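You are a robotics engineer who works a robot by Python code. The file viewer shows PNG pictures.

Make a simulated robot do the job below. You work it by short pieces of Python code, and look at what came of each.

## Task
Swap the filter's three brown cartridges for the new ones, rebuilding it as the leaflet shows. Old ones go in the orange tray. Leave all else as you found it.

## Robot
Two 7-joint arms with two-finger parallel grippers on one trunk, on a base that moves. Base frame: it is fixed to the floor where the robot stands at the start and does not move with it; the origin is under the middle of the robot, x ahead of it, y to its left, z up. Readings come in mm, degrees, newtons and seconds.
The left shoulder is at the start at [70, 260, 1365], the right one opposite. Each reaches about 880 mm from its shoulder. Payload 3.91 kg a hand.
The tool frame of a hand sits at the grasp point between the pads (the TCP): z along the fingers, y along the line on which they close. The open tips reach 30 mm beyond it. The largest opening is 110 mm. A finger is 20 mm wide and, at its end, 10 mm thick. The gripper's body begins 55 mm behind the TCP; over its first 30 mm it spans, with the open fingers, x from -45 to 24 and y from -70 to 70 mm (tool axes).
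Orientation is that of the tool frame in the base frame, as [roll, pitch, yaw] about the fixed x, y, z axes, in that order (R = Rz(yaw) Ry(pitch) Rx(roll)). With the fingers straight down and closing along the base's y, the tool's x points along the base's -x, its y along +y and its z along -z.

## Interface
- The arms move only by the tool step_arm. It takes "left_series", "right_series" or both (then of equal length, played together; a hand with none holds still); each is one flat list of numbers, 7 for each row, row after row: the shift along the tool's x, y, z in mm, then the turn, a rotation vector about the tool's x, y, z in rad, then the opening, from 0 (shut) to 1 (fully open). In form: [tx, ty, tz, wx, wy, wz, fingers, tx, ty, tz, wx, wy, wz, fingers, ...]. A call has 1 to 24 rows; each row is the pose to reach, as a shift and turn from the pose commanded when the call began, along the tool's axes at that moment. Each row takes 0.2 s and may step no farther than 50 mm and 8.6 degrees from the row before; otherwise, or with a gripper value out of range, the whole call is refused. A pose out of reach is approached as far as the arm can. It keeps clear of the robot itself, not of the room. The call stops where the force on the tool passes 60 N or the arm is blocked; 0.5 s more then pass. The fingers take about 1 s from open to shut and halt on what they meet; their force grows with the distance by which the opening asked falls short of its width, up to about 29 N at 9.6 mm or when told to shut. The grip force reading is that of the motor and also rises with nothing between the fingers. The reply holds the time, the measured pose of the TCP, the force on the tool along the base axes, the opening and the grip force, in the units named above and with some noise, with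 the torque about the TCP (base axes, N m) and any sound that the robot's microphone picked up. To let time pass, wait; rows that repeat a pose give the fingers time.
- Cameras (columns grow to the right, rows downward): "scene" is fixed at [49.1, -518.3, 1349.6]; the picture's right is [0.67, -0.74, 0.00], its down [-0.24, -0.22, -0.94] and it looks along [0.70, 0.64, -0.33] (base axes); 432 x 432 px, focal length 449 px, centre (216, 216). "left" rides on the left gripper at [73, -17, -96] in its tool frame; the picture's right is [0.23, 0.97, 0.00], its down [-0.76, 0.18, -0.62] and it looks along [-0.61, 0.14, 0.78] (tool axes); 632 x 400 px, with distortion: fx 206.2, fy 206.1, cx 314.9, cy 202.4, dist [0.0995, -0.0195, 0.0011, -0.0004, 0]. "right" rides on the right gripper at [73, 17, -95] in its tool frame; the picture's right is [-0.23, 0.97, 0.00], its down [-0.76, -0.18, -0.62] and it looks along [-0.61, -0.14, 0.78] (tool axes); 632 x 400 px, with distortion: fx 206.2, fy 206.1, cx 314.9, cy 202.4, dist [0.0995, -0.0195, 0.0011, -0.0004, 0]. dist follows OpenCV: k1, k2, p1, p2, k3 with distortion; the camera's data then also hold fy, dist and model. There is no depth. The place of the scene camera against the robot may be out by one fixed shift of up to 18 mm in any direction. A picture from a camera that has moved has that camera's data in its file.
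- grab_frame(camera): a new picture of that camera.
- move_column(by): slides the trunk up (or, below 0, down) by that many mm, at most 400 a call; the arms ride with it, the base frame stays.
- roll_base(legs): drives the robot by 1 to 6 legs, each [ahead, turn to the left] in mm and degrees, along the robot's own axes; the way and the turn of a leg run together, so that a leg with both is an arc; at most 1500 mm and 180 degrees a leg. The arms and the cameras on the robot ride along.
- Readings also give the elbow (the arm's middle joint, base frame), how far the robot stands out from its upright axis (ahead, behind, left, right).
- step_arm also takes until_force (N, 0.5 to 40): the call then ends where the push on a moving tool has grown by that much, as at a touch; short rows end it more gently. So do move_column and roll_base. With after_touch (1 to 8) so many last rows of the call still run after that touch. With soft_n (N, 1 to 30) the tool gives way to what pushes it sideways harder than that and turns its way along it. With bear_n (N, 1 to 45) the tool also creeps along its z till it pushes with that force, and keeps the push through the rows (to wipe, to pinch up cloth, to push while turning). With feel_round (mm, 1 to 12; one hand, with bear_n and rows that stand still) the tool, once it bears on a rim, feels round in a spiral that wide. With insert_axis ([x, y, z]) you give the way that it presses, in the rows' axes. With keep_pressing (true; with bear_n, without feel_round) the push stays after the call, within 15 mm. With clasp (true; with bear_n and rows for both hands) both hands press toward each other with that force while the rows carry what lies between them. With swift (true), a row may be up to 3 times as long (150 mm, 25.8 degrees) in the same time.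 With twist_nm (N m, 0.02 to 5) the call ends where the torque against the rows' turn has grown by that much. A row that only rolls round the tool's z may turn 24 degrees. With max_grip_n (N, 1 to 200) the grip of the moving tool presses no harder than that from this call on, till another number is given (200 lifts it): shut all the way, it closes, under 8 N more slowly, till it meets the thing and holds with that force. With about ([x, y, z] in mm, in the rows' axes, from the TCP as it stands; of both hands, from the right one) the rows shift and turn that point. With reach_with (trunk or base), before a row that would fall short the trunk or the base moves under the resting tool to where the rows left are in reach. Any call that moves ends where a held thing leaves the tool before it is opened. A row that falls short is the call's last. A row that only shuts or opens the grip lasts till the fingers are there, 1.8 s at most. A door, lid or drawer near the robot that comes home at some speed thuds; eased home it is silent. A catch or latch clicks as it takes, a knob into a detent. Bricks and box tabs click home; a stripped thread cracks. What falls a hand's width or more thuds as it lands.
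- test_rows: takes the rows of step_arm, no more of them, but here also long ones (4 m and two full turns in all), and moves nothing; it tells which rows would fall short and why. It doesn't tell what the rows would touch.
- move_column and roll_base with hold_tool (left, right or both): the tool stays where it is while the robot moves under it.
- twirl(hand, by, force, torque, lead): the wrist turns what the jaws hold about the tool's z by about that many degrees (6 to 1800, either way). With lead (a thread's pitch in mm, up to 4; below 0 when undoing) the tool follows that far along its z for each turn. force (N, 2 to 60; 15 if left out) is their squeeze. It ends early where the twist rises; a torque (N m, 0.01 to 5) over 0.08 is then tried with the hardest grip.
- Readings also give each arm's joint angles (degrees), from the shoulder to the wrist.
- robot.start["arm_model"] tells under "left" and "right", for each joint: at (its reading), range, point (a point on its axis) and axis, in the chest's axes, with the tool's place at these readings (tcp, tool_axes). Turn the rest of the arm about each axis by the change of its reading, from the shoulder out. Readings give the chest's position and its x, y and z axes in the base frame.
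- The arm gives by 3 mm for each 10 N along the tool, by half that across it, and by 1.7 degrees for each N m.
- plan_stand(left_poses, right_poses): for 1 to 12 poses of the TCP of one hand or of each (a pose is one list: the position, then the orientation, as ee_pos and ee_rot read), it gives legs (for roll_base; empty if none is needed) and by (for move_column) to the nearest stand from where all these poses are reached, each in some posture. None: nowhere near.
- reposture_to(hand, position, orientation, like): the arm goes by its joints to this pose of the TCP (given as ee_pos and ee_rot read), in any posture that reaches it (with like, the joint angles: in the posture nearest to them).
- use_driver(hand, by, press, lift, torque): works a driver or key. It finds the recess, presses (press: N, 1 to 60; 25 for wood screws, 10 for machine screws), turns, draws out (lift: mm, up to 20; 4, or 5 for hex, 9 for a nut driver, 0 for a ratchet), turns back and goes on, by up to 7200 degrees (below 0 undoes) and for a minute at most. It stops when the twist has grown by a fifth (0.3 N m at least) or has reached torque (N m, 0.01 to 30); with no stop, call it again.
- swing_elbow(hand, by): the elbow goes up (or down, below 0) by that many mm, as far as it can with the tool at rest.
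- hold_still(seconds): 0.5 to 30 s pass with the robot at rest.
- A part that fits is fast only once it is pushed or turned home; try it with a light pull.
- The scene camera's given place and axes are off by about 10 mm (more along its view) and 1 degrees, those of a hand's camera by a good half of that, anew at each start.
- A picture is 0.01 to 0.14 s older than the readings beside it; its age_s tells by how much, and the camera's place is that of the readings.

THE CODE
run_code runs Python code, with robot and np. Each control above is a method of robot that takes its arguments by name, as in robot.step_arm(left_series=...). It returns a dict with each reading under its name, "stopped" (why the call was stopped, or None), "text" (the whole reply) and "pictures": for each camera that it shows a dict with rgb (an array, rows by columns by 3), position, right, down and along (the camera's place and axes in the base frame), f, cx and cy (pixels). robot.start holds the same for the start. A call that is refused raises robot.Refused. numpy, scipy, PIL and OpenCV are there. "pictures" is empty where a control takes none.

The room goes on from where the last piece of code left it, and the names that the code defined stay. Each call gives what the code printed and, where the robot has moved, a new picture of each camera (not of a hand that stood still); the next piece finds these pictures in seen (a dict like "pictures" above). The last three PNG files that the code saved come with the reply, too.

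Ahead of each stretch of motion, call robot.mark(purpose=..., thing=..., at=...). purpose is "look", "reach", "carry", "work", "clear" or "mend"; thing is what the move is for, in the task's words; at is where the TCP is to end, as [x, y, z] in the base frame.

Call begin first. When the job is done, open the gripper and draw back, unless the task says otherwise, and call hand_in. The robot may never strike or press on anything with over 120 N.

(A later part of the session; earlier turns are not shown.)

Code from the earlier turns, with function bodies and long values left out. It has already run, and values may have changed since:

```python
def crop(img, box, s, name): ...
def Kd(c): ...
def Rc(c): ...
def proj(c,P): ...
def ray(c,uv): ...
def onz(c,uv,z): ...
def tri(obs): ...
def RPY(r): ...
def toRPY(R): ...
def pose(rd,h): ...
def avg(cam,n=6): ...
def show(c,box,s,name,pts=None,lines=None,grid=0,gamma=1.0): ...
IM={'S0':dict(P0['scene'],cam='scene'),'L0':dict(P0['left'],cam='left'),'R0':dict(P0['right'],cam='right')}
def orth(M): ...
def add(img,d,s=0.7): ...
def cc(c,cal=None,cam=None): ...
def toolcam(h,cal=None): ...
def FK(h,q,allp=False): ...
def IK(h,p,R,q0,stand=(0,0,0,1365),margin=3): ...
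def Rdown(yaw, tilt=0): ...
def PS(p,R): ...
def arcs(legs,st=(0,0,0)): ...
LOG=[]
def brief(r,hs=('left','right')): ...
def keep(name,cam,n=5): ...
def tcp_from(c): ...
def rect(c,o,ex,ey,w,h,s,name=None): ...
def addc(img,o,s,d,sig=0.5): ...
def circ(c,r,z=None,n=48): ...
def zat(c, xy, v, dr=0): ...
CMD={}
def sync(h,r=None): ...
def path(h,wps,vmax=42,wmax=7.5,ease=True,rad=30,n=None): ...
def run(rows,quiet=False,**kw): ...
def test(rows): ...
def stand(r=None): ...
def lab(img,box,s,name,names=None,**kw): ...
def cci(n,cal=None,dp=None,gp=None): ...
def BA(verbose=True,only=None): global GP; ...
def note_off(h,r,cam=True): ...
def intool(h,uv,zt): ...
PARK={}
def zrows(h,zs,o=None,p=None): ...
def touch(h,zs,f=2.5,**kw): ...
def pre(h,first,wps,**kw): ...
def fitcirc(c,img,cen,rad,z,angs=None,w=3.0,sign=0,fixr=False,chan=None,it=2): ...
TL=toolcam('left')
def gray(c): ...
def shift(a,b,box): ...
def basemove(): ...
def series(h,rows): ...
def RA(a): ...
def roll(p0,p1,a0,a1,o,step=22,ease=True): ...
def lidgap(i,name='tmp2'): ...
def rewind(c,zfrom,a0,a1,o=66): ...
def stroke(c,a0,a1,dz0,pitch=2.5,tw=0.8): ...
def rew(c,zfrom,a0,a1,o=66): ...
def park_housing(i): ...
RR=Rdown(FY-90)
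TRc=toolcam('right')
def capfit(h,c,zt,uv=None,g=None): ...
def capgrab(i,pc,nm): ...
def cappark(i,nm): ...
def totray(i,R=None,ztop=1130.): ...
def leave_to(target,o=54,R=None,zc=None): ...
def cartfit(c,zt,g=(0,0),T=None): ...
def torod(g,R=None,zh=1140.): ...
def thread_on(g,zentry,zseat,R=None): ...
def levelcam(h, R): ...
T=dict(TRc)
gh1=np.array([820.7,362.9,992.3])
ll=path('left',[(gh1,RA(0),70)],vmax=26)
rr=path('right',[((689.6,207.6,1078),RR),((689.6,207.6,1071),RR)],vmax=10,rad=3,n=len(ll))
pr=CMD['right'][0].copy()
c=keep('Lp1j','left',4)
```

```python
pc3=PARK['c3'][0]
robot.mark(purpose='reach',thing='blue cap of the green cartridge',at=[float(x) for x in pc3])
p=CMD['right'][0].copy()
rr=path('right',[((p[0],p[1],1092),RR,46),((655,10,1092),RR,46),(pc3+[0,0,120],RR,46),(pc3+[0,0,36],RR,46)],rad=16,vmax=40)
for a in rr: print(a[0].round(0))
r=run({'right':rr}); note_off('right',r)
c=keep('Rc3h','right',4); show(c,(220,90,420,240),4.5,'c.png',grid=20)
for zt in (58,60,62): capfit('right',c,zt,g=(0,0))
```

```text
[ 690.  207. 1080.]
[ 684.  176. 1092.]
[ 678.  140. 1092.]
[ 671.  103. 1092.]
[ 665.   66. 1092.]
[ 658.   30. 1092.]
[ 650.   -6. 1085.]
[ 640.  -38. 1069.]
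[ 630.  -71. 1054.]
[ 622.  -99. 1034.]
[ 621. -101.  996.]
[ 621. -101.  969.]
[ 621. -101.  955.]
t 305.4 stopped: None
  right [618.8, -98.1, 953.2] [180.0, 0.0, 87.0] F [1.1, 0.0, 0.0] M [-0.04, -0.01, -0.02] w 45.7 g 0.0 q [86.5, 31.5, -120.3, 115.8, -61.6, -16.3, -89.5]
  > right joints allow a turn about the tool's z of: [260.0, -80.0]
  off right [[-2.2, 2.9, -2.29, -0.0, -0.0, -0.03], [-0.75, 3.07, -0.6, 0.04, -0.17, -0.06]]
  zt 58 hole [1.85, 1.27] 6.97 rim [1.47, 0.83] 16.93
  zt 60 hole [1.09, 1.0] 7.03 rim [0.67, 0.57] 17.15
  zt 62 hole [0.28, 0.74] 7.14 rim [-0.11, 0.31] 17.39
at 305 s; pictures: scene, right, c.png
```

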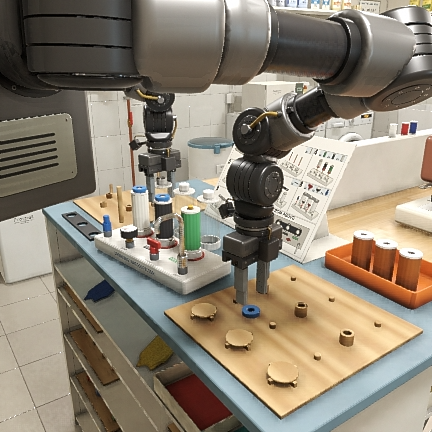

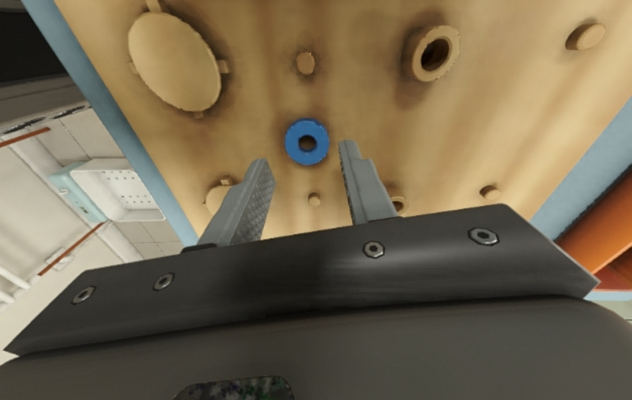

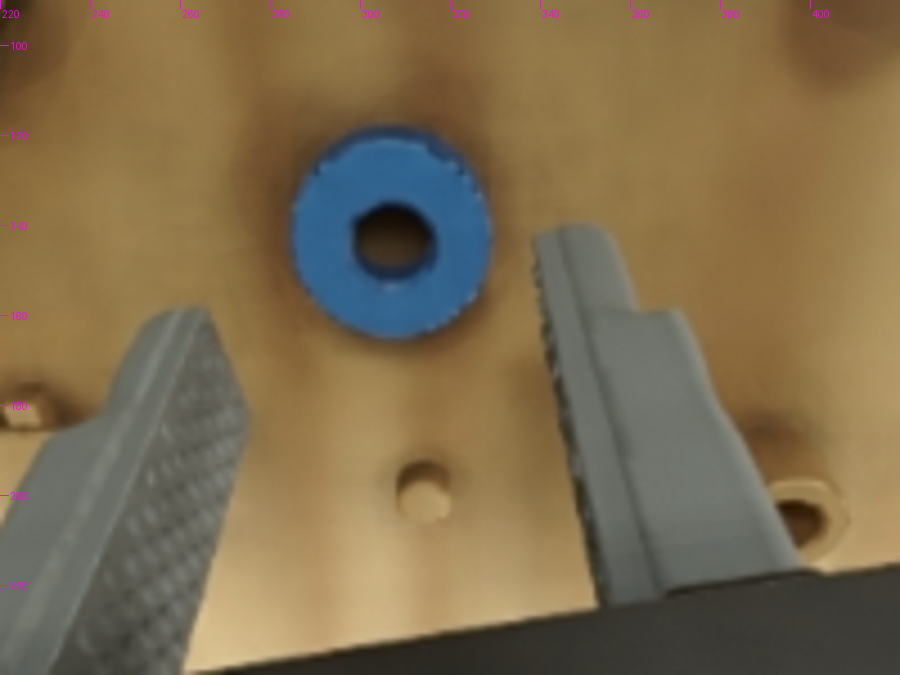

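```python
p=CMD['right'][0]+np.array([0.7,0.9,-35.0])
r=run({'right':path('right',[(p,RR,44)],vmax=20)+[(p,RR,0)]}); assert not r['stopped'] and 30<r['right_grip_width']<36
c=keep('Rc3g2','right',4); print(capfit('right',c,23.8,g=(0,0)))
robot.mark(purpose='carry',thing='blue cap of the green cartridge',at=[684.4,115.2,1060.])
rr=pre('right',[(p+[0,0,4],RR,0),(p+[0,0,16],RR,0)],[(p+[0,0,130],RR),((655,10,1102),RR),((684.4,115.2,1102),RR),((684.4,115.2,1088),RR)],rad=30,vmax=40)
for a in rr: print(a[0].round(0))
r=run({'right':rr}); note_off('right',r)
c=keep('Rc3i','right',4); show(c,(220,70,420,220),4.5,'a.png',grid=20)
for nm,zt,zc in (('Rc2i',1088.5-919,23.8),('Rc2s',1060.3-919,23.8),('Rc3i',1088.5-919,23.8)):
    print(nm,fitcirc(TRc,IM[nm]['rgb'],(0,0),29.2,zt,chan=[0,1,1],angs=np.arange(-100,101,5))); capfit('right',IM[nm],zc,g=(0,0))
print(fitcirc(TRc,c['rgb'],(0,0),20.5,60.5,angs=np.arange(-85,86,5)))
print(fitcirc(TRc,c['rgb'],(0,0),8,60.5,angs=np.arange(-50,51,5),w=2,fixr=True,sign=1))
```

```text
t 306.7 stopped: None
  right [619.9, -98.8, 919.7] [180.0, 0.0, 87.0] F [0.2, -0.4, 0.2] M [0.01, 0.02, 0.02] w 31.6 g 28.9 q [82.2, 30.7, -121.0, 111.0, -58.9, -18.2, -93.5]
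  > right joints allow a turn about the tool's z of: [270.0, -80.0]
  zt 23.8 hole [1.48, 0.58] 7.12 rim [0.09, -0.32] 15.95
[0.78 0.13]
[ 622. -100.  924.]
[ 622. -100.  936.]
[ 622. -100.  957.]
[ 622. -100.  993.]
[ 622.  -99. 1029.]
[ 627.  -81. 1059.]
[ 637.  -49. 1074.]
[ 647.  -18. 1089.]
[ 656.   16. 1100.]
[ 666.   51. 1102.]
[ 676.   86. 1102.]
[ 683.  112. 1099.]
[ 684.  115. 1088.]
t 309.7 stopped: None
  right [682.7, 117.1, 1088.0] [179.9, -0.1, 87.0] F [-0.2, 0.0, -0.1] M [-0.02, 0.02, 0.02] w 31.6 g 28.9 q [100.6, 1.3, -109.9, 91.7, -69.9, 9.9, -80.2]
  > right joints allow a turn about the tool's z of: [250.0, -100.0]
  off right [[-1.7, 1.9, 0.0, 0.09, -0.11, -0.03], [-1.79, 3.67, 1.17, 0.24, -0.09, 0.02]]
Rc2i (array([ 2.48, -2.02]), np.float64(29.028405498687544), np.float64(0.1703846726389937), 40)
  zt 23.8 hole [0.93, 0.61] 7.57 rim [-0.88, -0.25] 16.05
Rc2s (array([-0.91,  0.8 ]), np.float64(29.110885229779118), np.float64(0.15182137355676772), 41)
  zt 23.8 hole [0.54, 0.58] 7.31 rim [-0.89, -0.27] 16.05
Rc3i (array([-1.29,  1.75]), np.float64(29.128872877965225), np.float64(0.2069027380288766), 41)
  zt 23.8 hole [1.4, 1.21] 7.14 rim [0.52, -0.31] 15.99
(array([-0.34,  2.23]), np.float64(21.116760608160394), np.float64(0.128161698774079), 35)
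(array([-0.02, -1.18]), 8, np.float64(0.31618455845545945), 21)
at 310 s; pictures: scene, right, a.png
```

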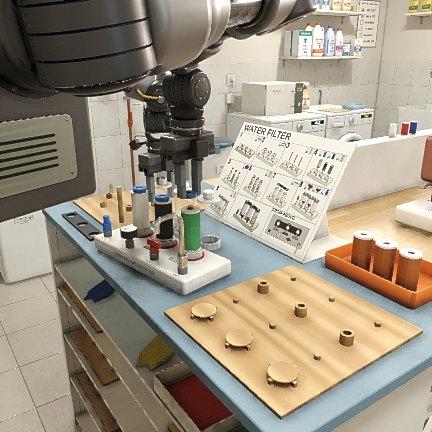

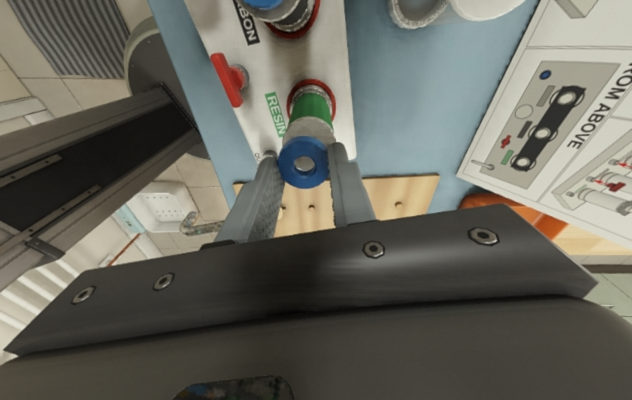

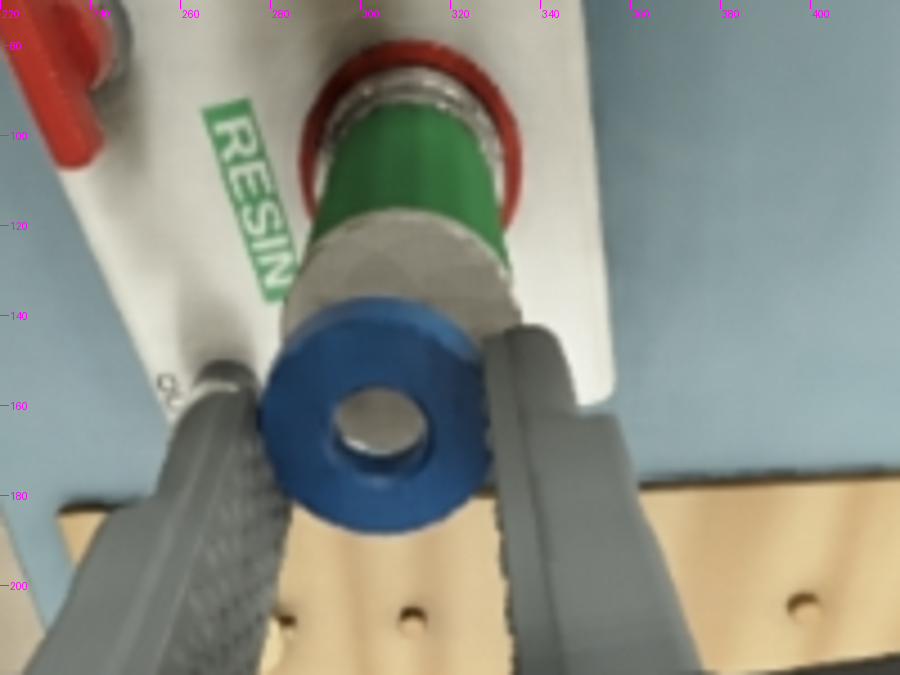

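```python
rr=path('right',[((685.7,113.4,1078),RR),((685.7,113.4,1071),RR)],vmax=10,rad=3)
r=run({'right':rr})
r=touch('right',np.array([1067.5,1064.5,1062,1060,1058.5,1057,1055.5]),f=3.5)
c=keep('Rc3s','right',4); show(c,(220,70,420,220),4.5,'a.png',grid=20)
```

```text
t 310.5 stopped: None
  right [684.3, 117.0, 1070.7] [179.9, -0.1, 87.0] F [1.2, 0.2, 0.2] M [0.03, -0.04, -0.02] w 31.6 g 29.0 q [98.9, 1.3, -111.0, 90.8, -68.9, 8.5, -81.1]
  > right joints allow a turn about the tool's z of: [250.0, -110.0]
t 312.3 stopped: stopped in row 6 (right hand): the force on the tool changed by as much as was asked; the commanded pose now lies on the row's line, as far along as the tool got
  right [685.6, 116.3, 1060.6] [179.9, -0.1, 87.0] F [-0.4, 0.7, -0.1] M [0.03, 0.01, -0.01] w 31.6 g 28.8 q [97.8, 1.2, -111.6, 90.3, -68.4, 7.5, -81.5]
  > right joints allow a turn about the tool's z of: [250.0, -100.0]
  > stopped in row 6 (right hand): the force on the tool changed by as much as was asked; the commanded pose now lies on the row's line, as far along as the tool got
  touch z 1061.2
at 312 s; pictures: scene, right, a.png
```

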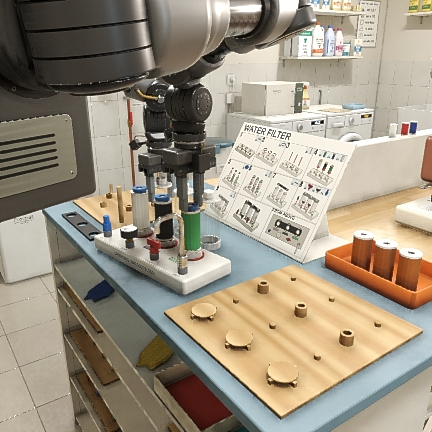

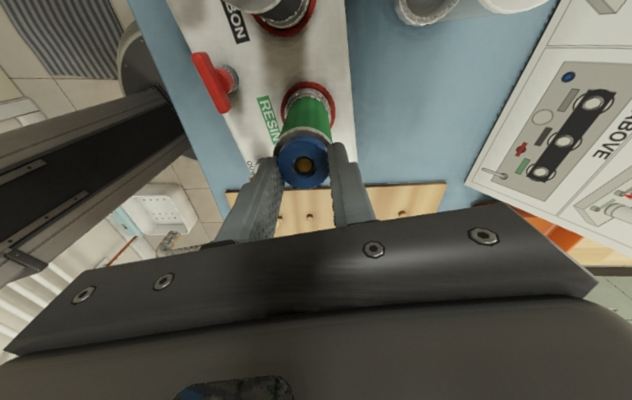

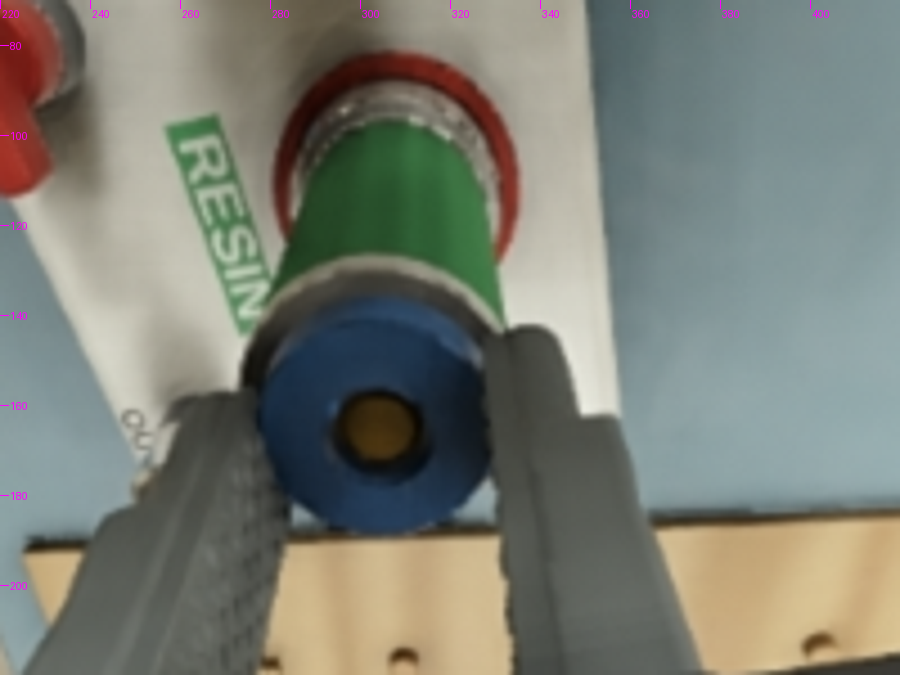

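```python
H1=np.array([694.4,300.9]); H2=np.array([689.4,209.3]); H3=np.array([683.7,116.8])
robot.mark(purpose='clear',thing='blue cap of the green cartridge',at=[660.,-130.,1170.])
p=CMD['right'][0].copy()
run({'right':[(p,RR,46/110)]},quiet=True)
robot.mark(purpose='carry',thing='housing of the white cartridge',at=[694.4,300.9,1165.])
pl=CMD['left'][0].copy()
ll=pre('left',[(pl+[0,0,5],RA(0),0),(pl+[0,0,22],RA(0),0)],[(pl+[0,0,55],RA(3)),((pl[0],pl[1],1180),RA(42)),((H1[0],H1[1],1180),RA(88)),((H1[0],H1[1],1164),RA(90))],rad=25,vmax=36,wmax=8)
rr=path('right',[((p[0],p[1],1110),RR,50),((660,-130,1170),RR,80)],rad=20,vmax=36)
rr+=[rr[-1]]*(len(ll)-len(rr))
for a,b in zip(rr,ll): print(a[0].round(0),b[0].round(0))
test({'right':rr,'left':ll})
```

```text
[ 686.  113. 1080.] [821. 363. 997.]
[ 685.  104. 1111.] [ 821.  363. 1014.]
[ 681.   71. 1120.] [ 821.  363. 1033.]
[ 678.   38. 1128.] [ 821.  363. 1061.]
[ 674.    5. 1137.] [ 821.  363. 1087.]
[ 671.  -28. 1145.] [ 821.  363. 1113.]
[ 667.  -61. 1153.] [ 821.  363. 1139.]
[ 664.  -94. 1161.] [ 820.  362. 1164.]
[ 661. -118. 1167.] [ 810.  358. 1178.]
[ 660. -130. 1170.] [ 791.  348. 1180.]
[ 660. -130. 1170.] [ 770.  338. 1180.]
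[ 660. -130. 1170.] [ 749.  328. 1180.]
[ 660. -130. 1170.] [ 728.  317. 1180.]
[ 660. -130. 1170.] [ 708.  308. 1180.]
[ 660. -130. 1170.] [ 696.  302. 1176.]
[ 660. -130. 1170.] [ 694.  301. 1164.]
every row is in reach
at 313 s; pictures: scene, right
```

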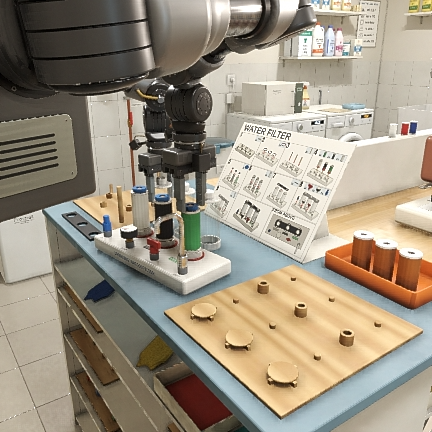

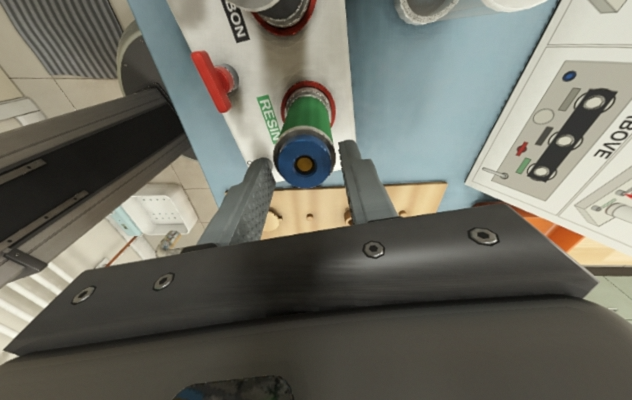

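```python
r=run({'right':rr,'left':ll}); note_off('left',r)
c=keep('Lh1h','left',4); show(c,(250,50,400,200),6,'a.png',grid=20)
s=keep('tmp','scene',4); show(s,(100,120,220,260),6,'b.png',grid=20)
print(fitcirc(TL,c['rgb'],(0.5,0),29.2,1165-919,chan=[0,1,1],angs=np.arange(-100,101,5)))
```

```text
t 316.7 stopped: None
  right [658.4, -127.5, 1168.2] [-179.9, -0.1, 87.0] F [-0.5, 0.2, -0.3] M [-0.04, 0.02, 0.01] w 79.5 g 0.0 q [116.3, 38.2, -114.8, 122.7, -72.3, 13.0, -88.5]
  left [695.3, 301.5, 1165.9] [-179.6, -0.2, 177.0] F [-0.2, -1.2, -0.8] M [0.01, 0.02, 0.02] w 56.5 g 28.5 q [110.7, 19.9, -112.1, 98.3, -72.4, 17.4, 157.9]
  > left joints allow a turn about the tool's z of: [340.0, -10.0]
  > right joints allow a turn about the tool's z of: [260.0, -80.0]
  off left [[0.9, 0.6, 1.9, -0.39, 0.22, -0.13], [0.94, 2.62, 1.06, -0.36, 0.28, -0.24]]
(array([-1.24,  0.45]), np.float64(28.892393325540606), np.float64(0.15574299822833026), 40)
at 317 s; pictures: scene, right, left, a.png, b.png
```

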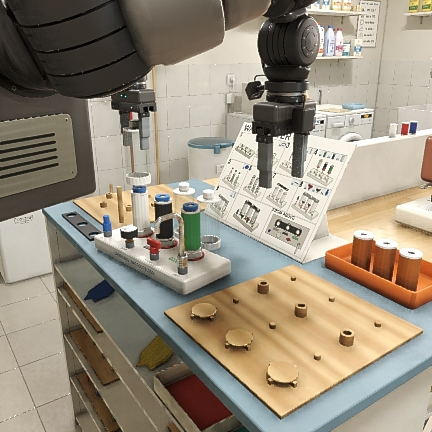

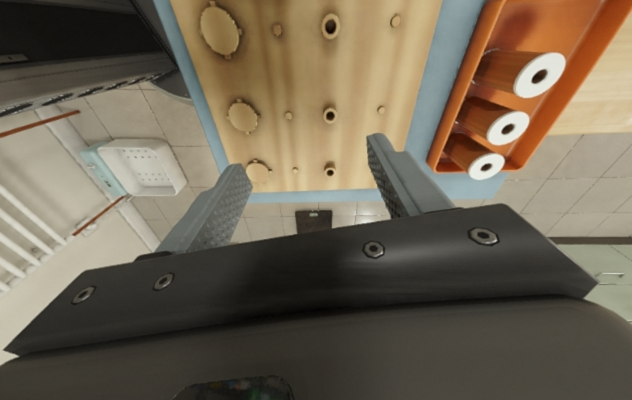

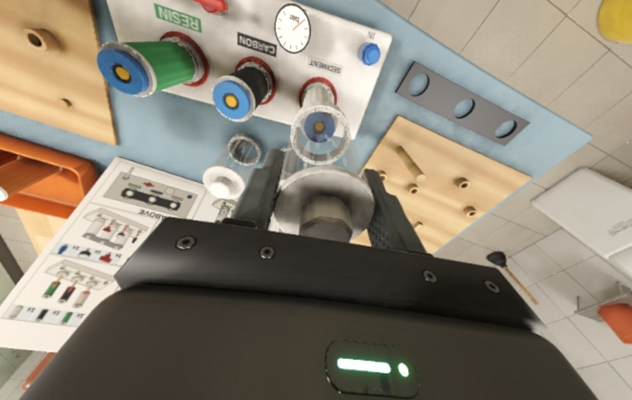

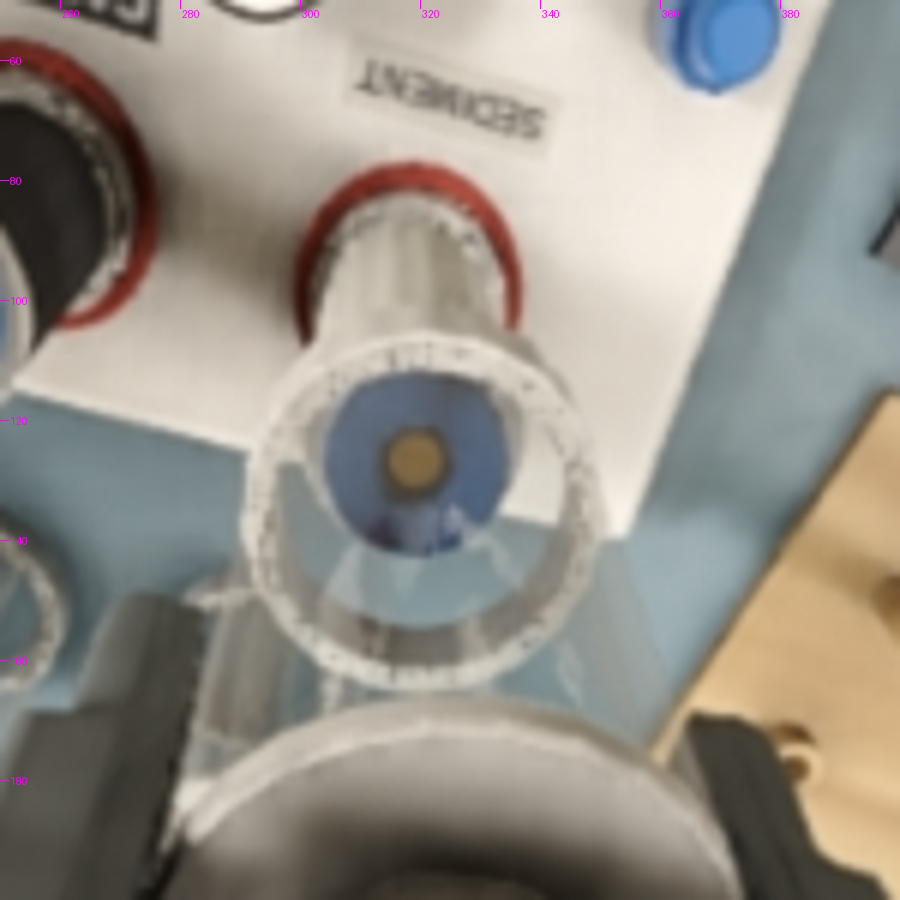

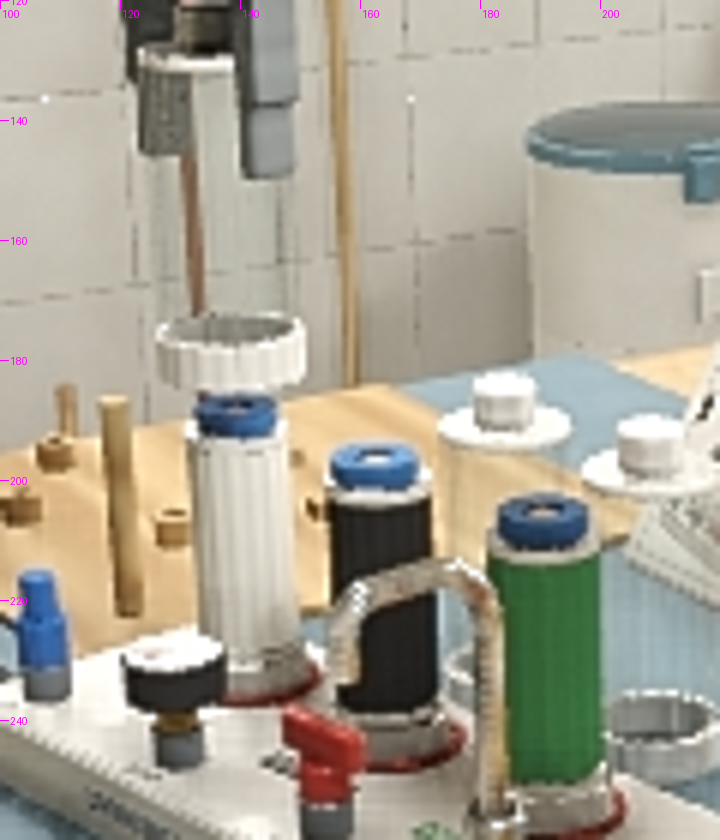

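```python
def hfit(c,ztcp,g=(0,0),v=True):
    rod=fitcirc(TL,c['rgb'],g,6,ztcp-1035.5,w=2.5,chan=[-1,0,1])
    cap=fitcirc(TL,c['rgb'],g,17,ztcp-1036,w=2.5,chan=[1,1,0],angs=np.r_[np.arange(50,311,6)])
    col=fitcirc(TL,c['rgb'],(0,0),28.3,100,w=2.5,angs=np.arange(60,301,6))
    coli=fitcirc(TL,c['rgb'],(0,0),23.5,100,w=2.0,angs=np.arange(90,271,6))
    seal=fitcirc(TL,c['rgb'],g,29.2,ztcp-919,chan=[0,1,1],angs=np.arange(-100,101,5))
    for n,f in (('rod',rod),('cap',cap),('collar',col),('collar in',coli),('seal',seal)): print(' ',n,f[0].round(2),round(f[1],2),round(f[2],2),f[3])
    T=dict(TL); T['rgb']=c['rgb']
    show(T,(280,70,360,175),9,'a.png',lines=[circ(rod[0],rod[1],ztcp-1035.5),circ(cap[0],cap[1],ztcp-1036),circ(col[0],col[1],100),circ(seal[0],seal[1],ztcp-919)])
hfit(IM['Lh1h'],1165.3)
for nm in ('Lp1j','Lp1'):
    for z in (98,100,102): print(nm,z,fitcirc(TL,IM[nm]['rgb'],(0,0),28.3,z,w=2.5,angs=np.arange(60,301,6)))
```

```text
rod [-1.31  0.36] 5.35 0.26 60
  cap [-1.97  0.56] 17.09 0.18 44
  collar [-0.28 -0.77] 27.69 0.57 41
  collar in [ 0.67 -2.17] 23.27 0.59 28
  seal [-1.25  0.46] 28.9 0.17 39
Lp1j 98 (array([-0.17, -1.46]), np.float64(27.103989110133583), np.float64(0.3578812552184374), 40)
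Lp1j 100 (array([ 0.19, -0.62]), np.float64(27.687099263786944), np.float64(0.48546587727641466), 39)
Lp1j 102 (array([-0.55, -0.42]), np.float64(27.88826167423757), np.float64(0.46268434075493836), 40)
Lp1 98 (array([-0.85, -1.89]), np.float64(27.41373590747199), np.float64(0.3074625454673843), 40)
Lp1 100 (array([ 0.97, -0.73]), np.float64(27.890084293047636), np.float64(0.4886679968654555), 40)
Lp1 102 (array([1.42, 0.41]), np.float64(29.007018274754692), np.float64(0.5879950633104158), 40)
at 317 s; pictures: a.png
```

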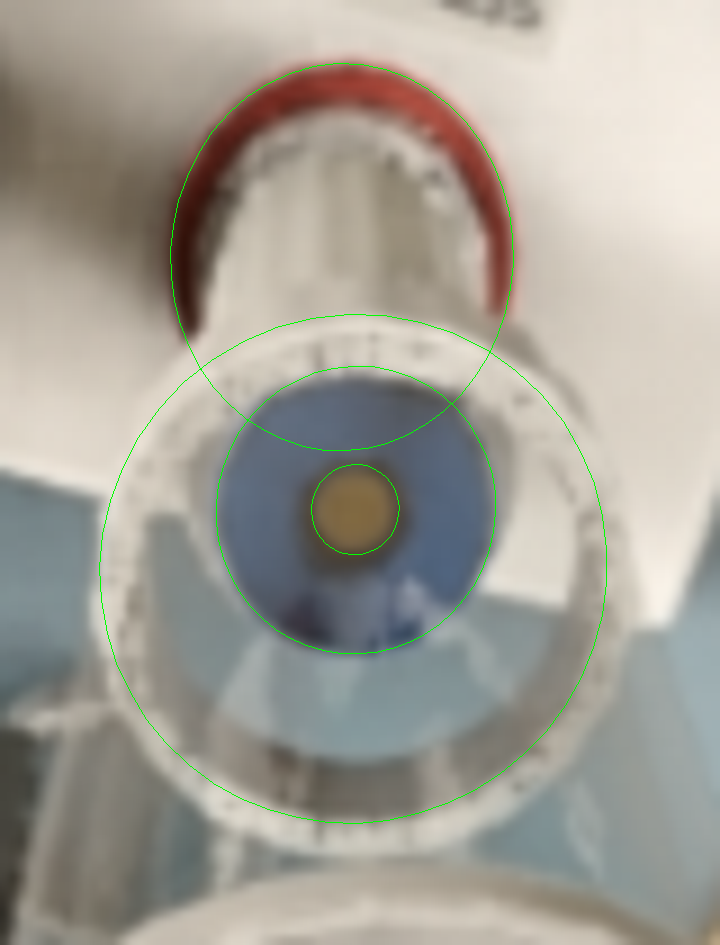

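```python
def house_on(g,A,zent=1141.5,zth=1043.0):
    R=RA(A)
    r=run({'left':[(np.array([g[0],g[1],zent+d]),R,0) for d in (14,7,2,-2,-6,-10)]},until_force=3.5)
    if r['stopped']: return r
    r=run({'left':path('left',[(np.array([g[0],g[1],zth+8]),R)],vmax=24)})
    if r['stopped']: return r
    return touch('left',zth+np.array([5,3,1.5,0,-1.5,-3,-4.5]),f=3.5)
robot.mark(purpose='carry',thing='housing of the white cartridge',at=[695.2,300.9,1043.])
r=house_on((695.2,300.9),90)
c=keep('Lh1s','left',4); show(c,(250,70,400,250),5,'a.png',grid=20)
s=keep('tmp','scene',4); show(s,(100,140,220,280),6,'b.png',grid=20); basemove(); lidgap(1)
print(fitcirc(TL,c['rgb'],(1,0),28.3,-16,angs=np.r_[np.arange(-120,-50,4),np.arange(50,120,4)]))
```

```text
t 318.6 stopped: None
  left [695.8, 302.4, 1133.7] [-179.7, -0.2, 176.9] F [0.5, -0.5, -0.6] M [0.01, 0.0, 0.01] w 56.5 g 29.4 q [107.2, 19.7, -112.9, 97.9, -70.8, 14.0, 157.7]
  > left joints allow a turn about the tool's z of: [340.0, -10.0]
t 320.0 stopped: None
  left [693.9, 301.4, 1052.7] [-179.7, -0.2, 176.9] F [0.3, -1.0, -0.8] M [0.05, -0.01, -0.02] w 56.5 g 29.1 q [99.2, 18.4, -116.9, 95.0, -65.2, 7.0, 156.5]
  > left joints allow a turn about the tool's z of: [340.0, -20.0]
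t 321.8 stopped: stopped in row 6 (left hand): the force on the tool changed by as much as was asked; the commanded pose now lies on the row's line, as far along as the tool got
  left [693.9, 300.6, 1044.4] [-179.7, -0.2, 176.9] F [-1.5, -1.3, -2.2] M [0.1, -0.12, -0.04] w 56.5 g 29.2 q [98.3, 18.4, -117.0, 94.9, -64.9, 6.1, 156.4]
  > left joints allow a turn about the tool's z of: [340.0, -20.0]
  > stopped in row 6 (left hand): the force on the tool changed by as much as was asked; the commanded pose now lies on the row's line, as far along as the tool got
  touch z 1044.2
  base px [0.56, -0.44, -0.52, -0.4]
  R [ 62  43  78 118 236 183 178 182  84  66  96  72  69  64  63 160 186 184 186 190 190]
(array([ 0.69, -0.79]), np.float64(27.64684017359882), np.float64(0.5195850787494916), 36)
at 322 s; pictures: scene, left, a.png, b.png
```

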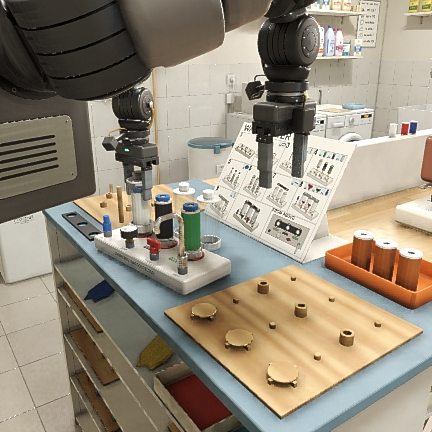

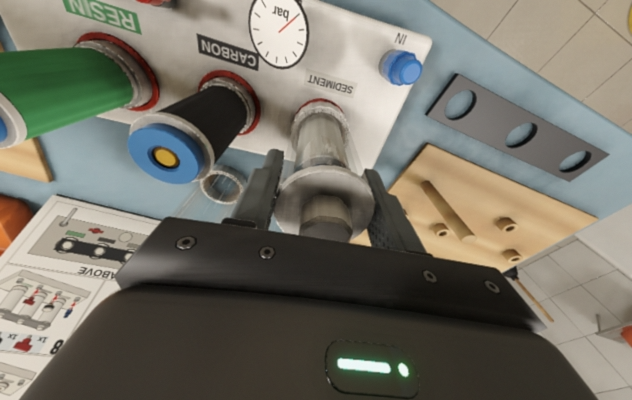

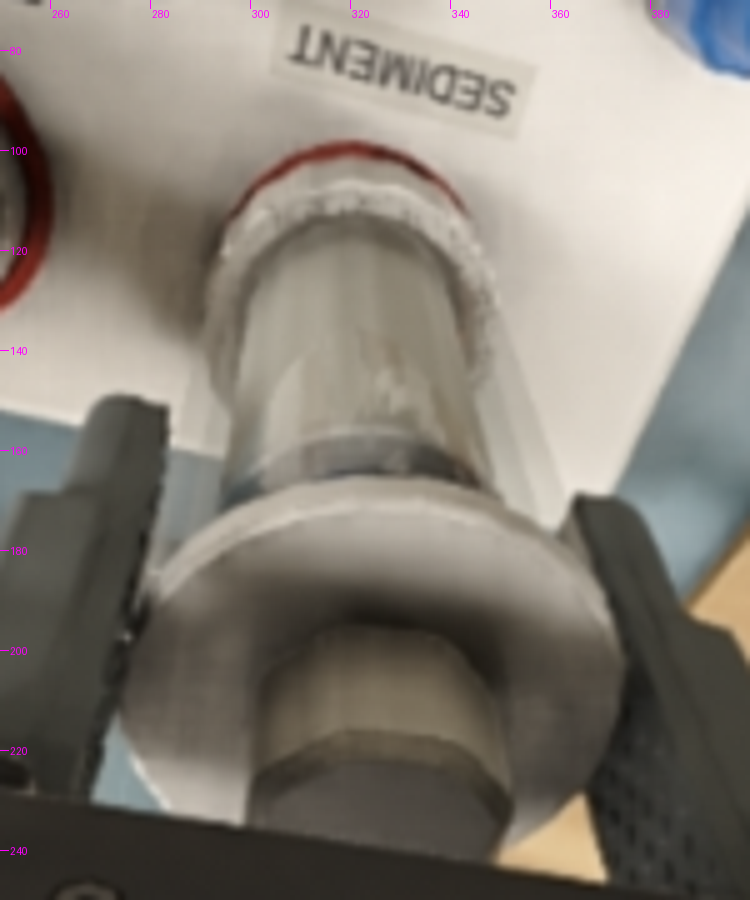

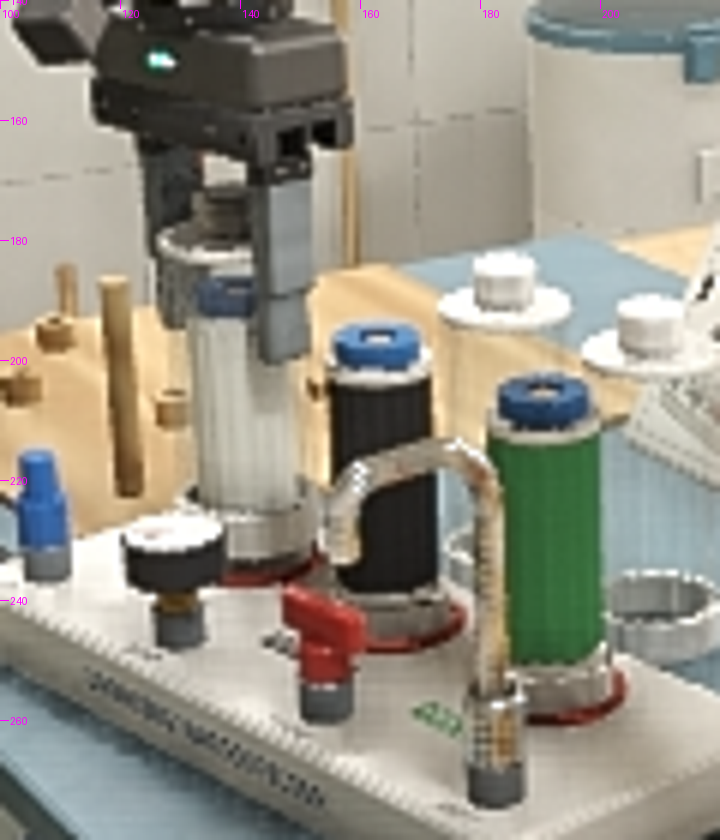

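```python
robot.mark(purpose='work',thing='housing of the white cartridge',at=[695.2,300.9,1036.])
c0=CMD['left'][0].copy(); print(c0)
r=stroke(c0,90,-220,-0.9,tw=0.3); print(CMD['left'][0])
c=keep('tmp','left',4); show(c,(250,70,400,250),5,'a.png',grid=20)
s=keep('tmp2','scene',4); show(s,(100,140,220,280),6,'b.png',grid=20); basemove()
print(fitcirc(TL,c['rgb'],(1,0),28.3,-16,angs=np.r_[np.arange(-120,-50,4),np.arange(50,120,4)]))
```

```text
[ 695.2   300.9  1043.72]
stroke 90 -220 None [695.0, 299.6, 1042.5] -133.0 F [-0.5, -5.4, 0.3] M [0.15, -0.1, 0.02] j7 -149.0
[ 695.2   300.9  1040.67]
  base px [0.56, -0.46, -0.5, -0.39]
(array([ 0.36, -1.73]), np.float64(28.370390635265558), np.float64(0.2677929621175572), 36)
at 325 s; pictures: scene, left, a.png, b.png
```

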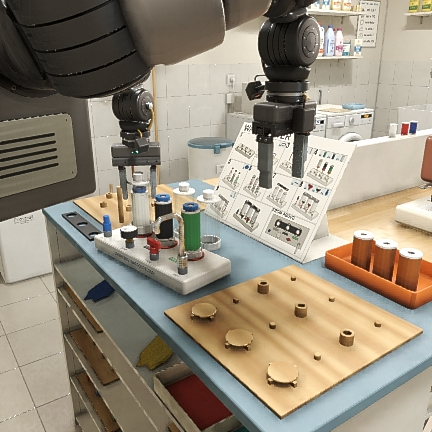

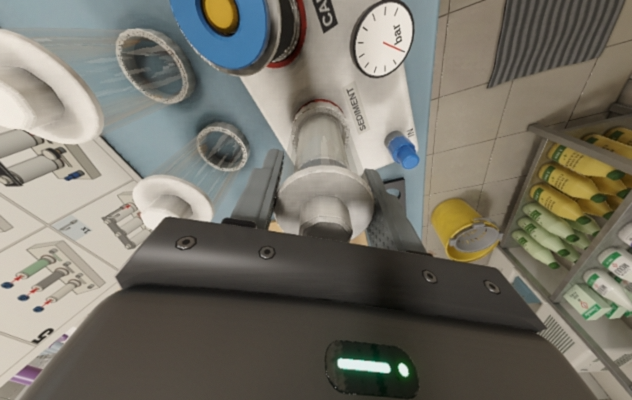

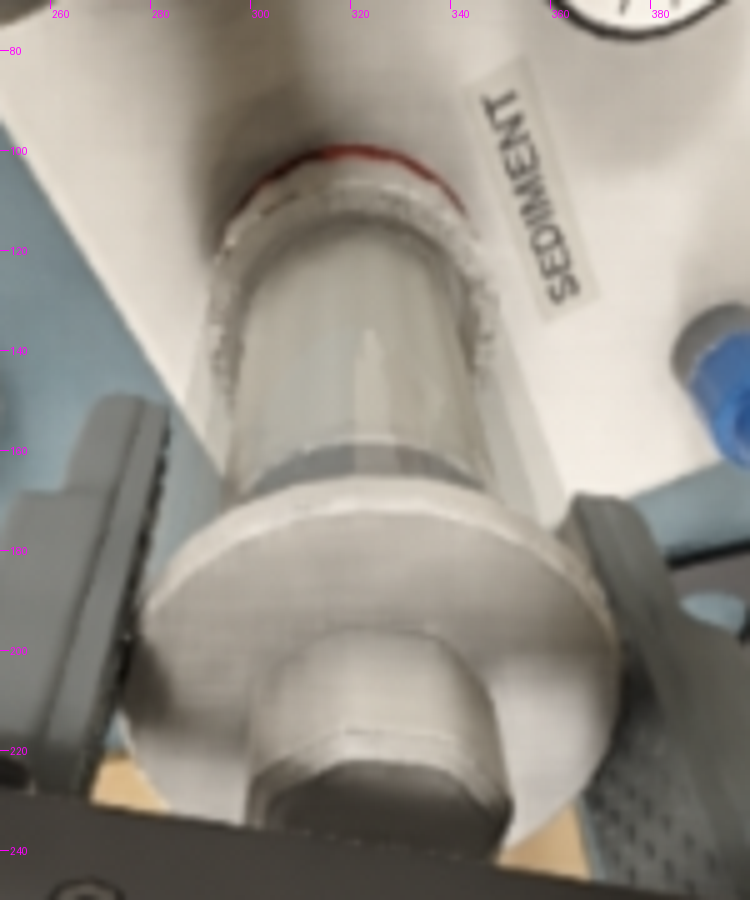

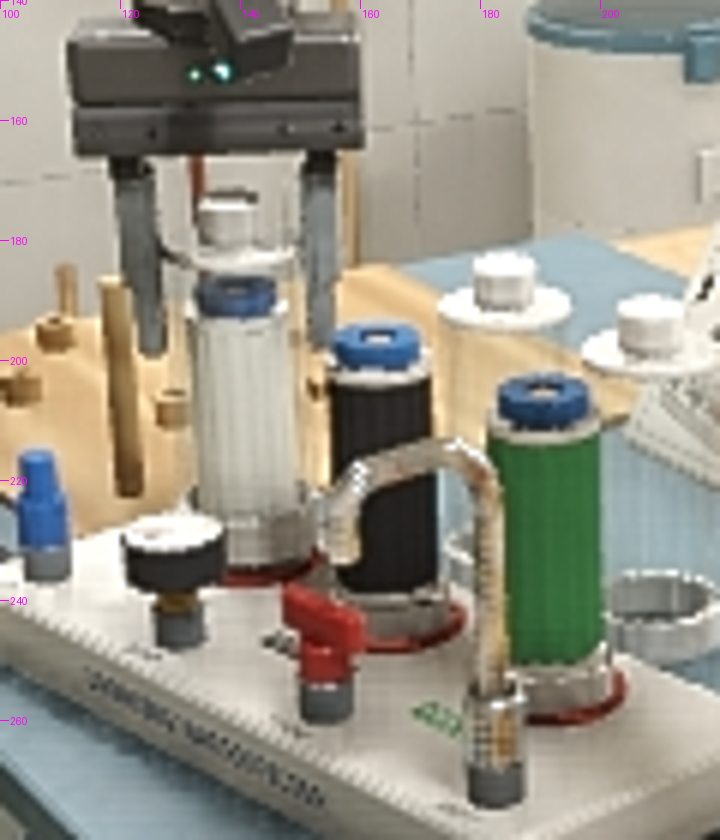

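```python
c1=np.array([695.0,300.7,1040.9])
r=rew(c1,CMD['left'][0][2],-220,90)
c=keep('tmp','left',4); print(fitcirc(TL,c['rgb'],(1,0),28.3,-16,angs=np.r_[np.arange(-120,-50,4),np.arange(50,120,4)])); show(c,(250,70,400,250),5,'a.png',grid=20)
r=stroke(c1,90,-220,-0.3,tw=0.3); print(CMD['left'][0])
c=keep('tmp','left',4); show(c,(250,70,400,250),5,'c.png',grid=20)
s=keep('tmp2','scene',4); show(s,(100,140,220,280),6,'b.png',grid=20); basemove()
print(fitcirc(TL,c['rgb'],(1,0),28.3,-16,angs=np.r_[np.arange(-120,-50,4),np.arange(50,120,4)]))
```

```text
rewind None 56.3 28.7 F [-0.1, 0.1, 0.9] j7 154.3
(array([ 1.16, -0.26]), np.float64(27.176472021853993), np.float64(0.26046787478972533), 36)
stroke 90 -220 None [694.7, 299.9, 1039.8] -133.0 F [-2.6, -1.7, -0.2] M [0.16, -0.27, 0.03] j7 -149.0
[ 695.    300.7  1038.45]
  base px [0.55, -0.45, -0.52, -0.38]
(array([ 1.52, -1.62]), np.float64(28.256745844715205), np.float64(0.30483436891142723), 36)
at 335 s; pictures: scene, a.png, c.png, b.png
```

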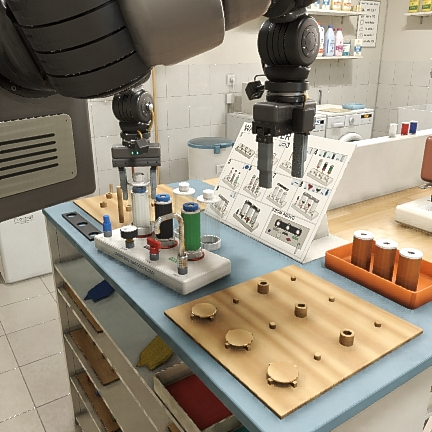

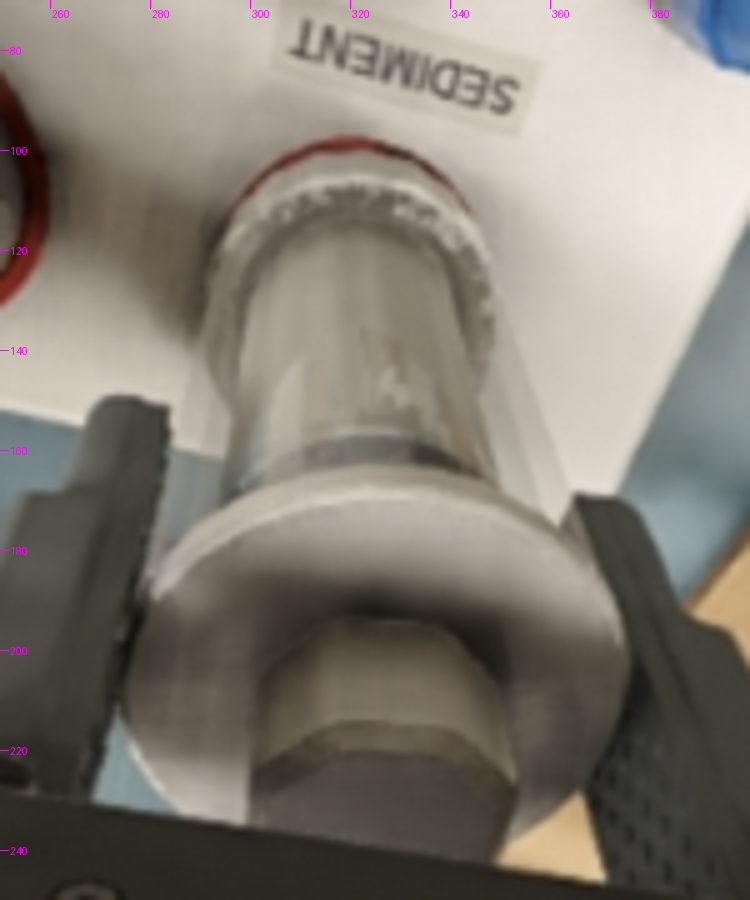

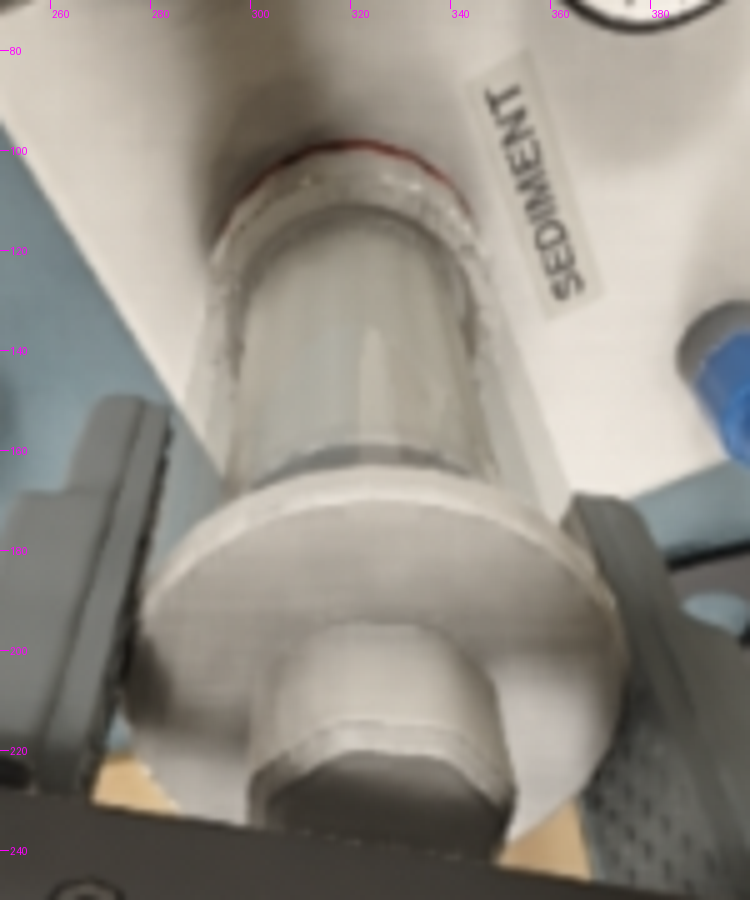

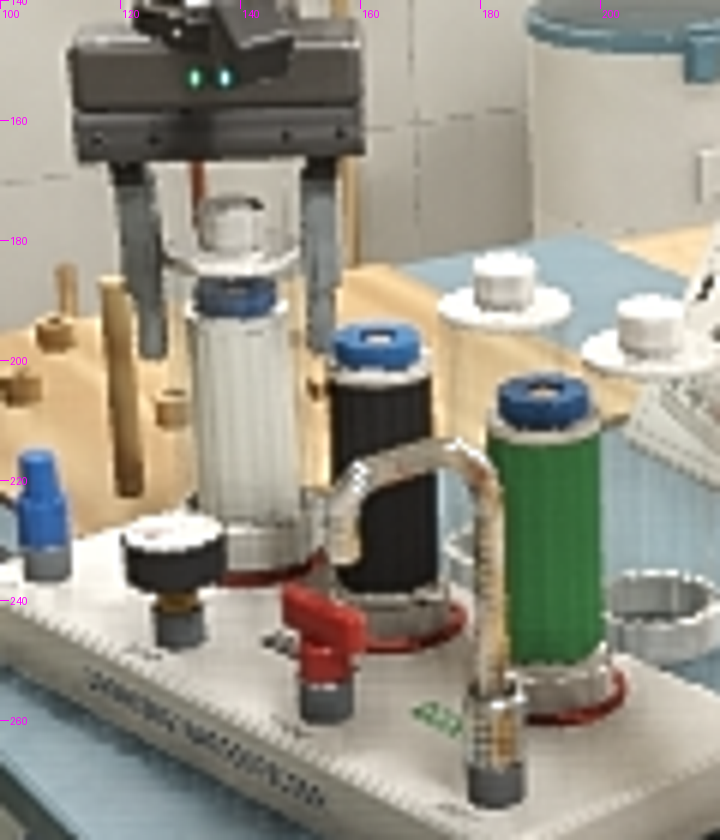

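```python
c1=np.array([694.9,300.7,1038.5])
r=rew(c1,CMD['left'][0][2],-220,90)
r=stroke(c1,90,-220,-0.2,tw=0.2); print(CMD['left'][0])
assert not r['stopped']
c=keep('tmp','left',4); show(c,(250,70,400,250),5,'c.png',grid=20)
s=keep('tmp2','scene',4); show(s,(100,140,220,280),6,'b.png',grid=20); basemove(); show(IM['Sh1'],(100,140,220,280),6,'a.png',grid=20)
for l in LOG[-3:]: print({k:l[k] for k in ('t','left_ee_pos','left_moment','left_wrist_force')})
```

```text
rewind None 55.4 29.0 F [1.8, -1.0, 1.2] j7 153.5
stroke 90 -220 None [696.0, 301.2, 1036.4] -133.0 F [-0.9, -1.2, 0.3] M [-0.51, -0.77, 0.06] j7 -149.7
[ 694.9   300.7  1036.15]
  base px [0.53, -0.43, -0.52, -0.4]
{'t': 334.9, 'left_ee_pos': [694.7, 299.9, 1039.8], 'left_moment': [0.16, -0.27, 0.03], 'left_wrist_force': [-2.6, -1.7, -0.2]}
{'t': 339.9, 'left_ee_pos': [696.7, 300.6, 1038.3], 'left_moment': [0.01, -0.02, -0.05], 'left_wrist_force': [1.8, -1.0, 1.2]}
{'t': 343.6, 'left_ee_pos': [696.0, 301.2, 1036.4], 'left_moment': [-0.51, -0.77, 0.06], 'left_wrist_force': [-0.9, -1.2, 0.3]}
at 344 s; pictures: scene, c.png, b.png, a.png
```

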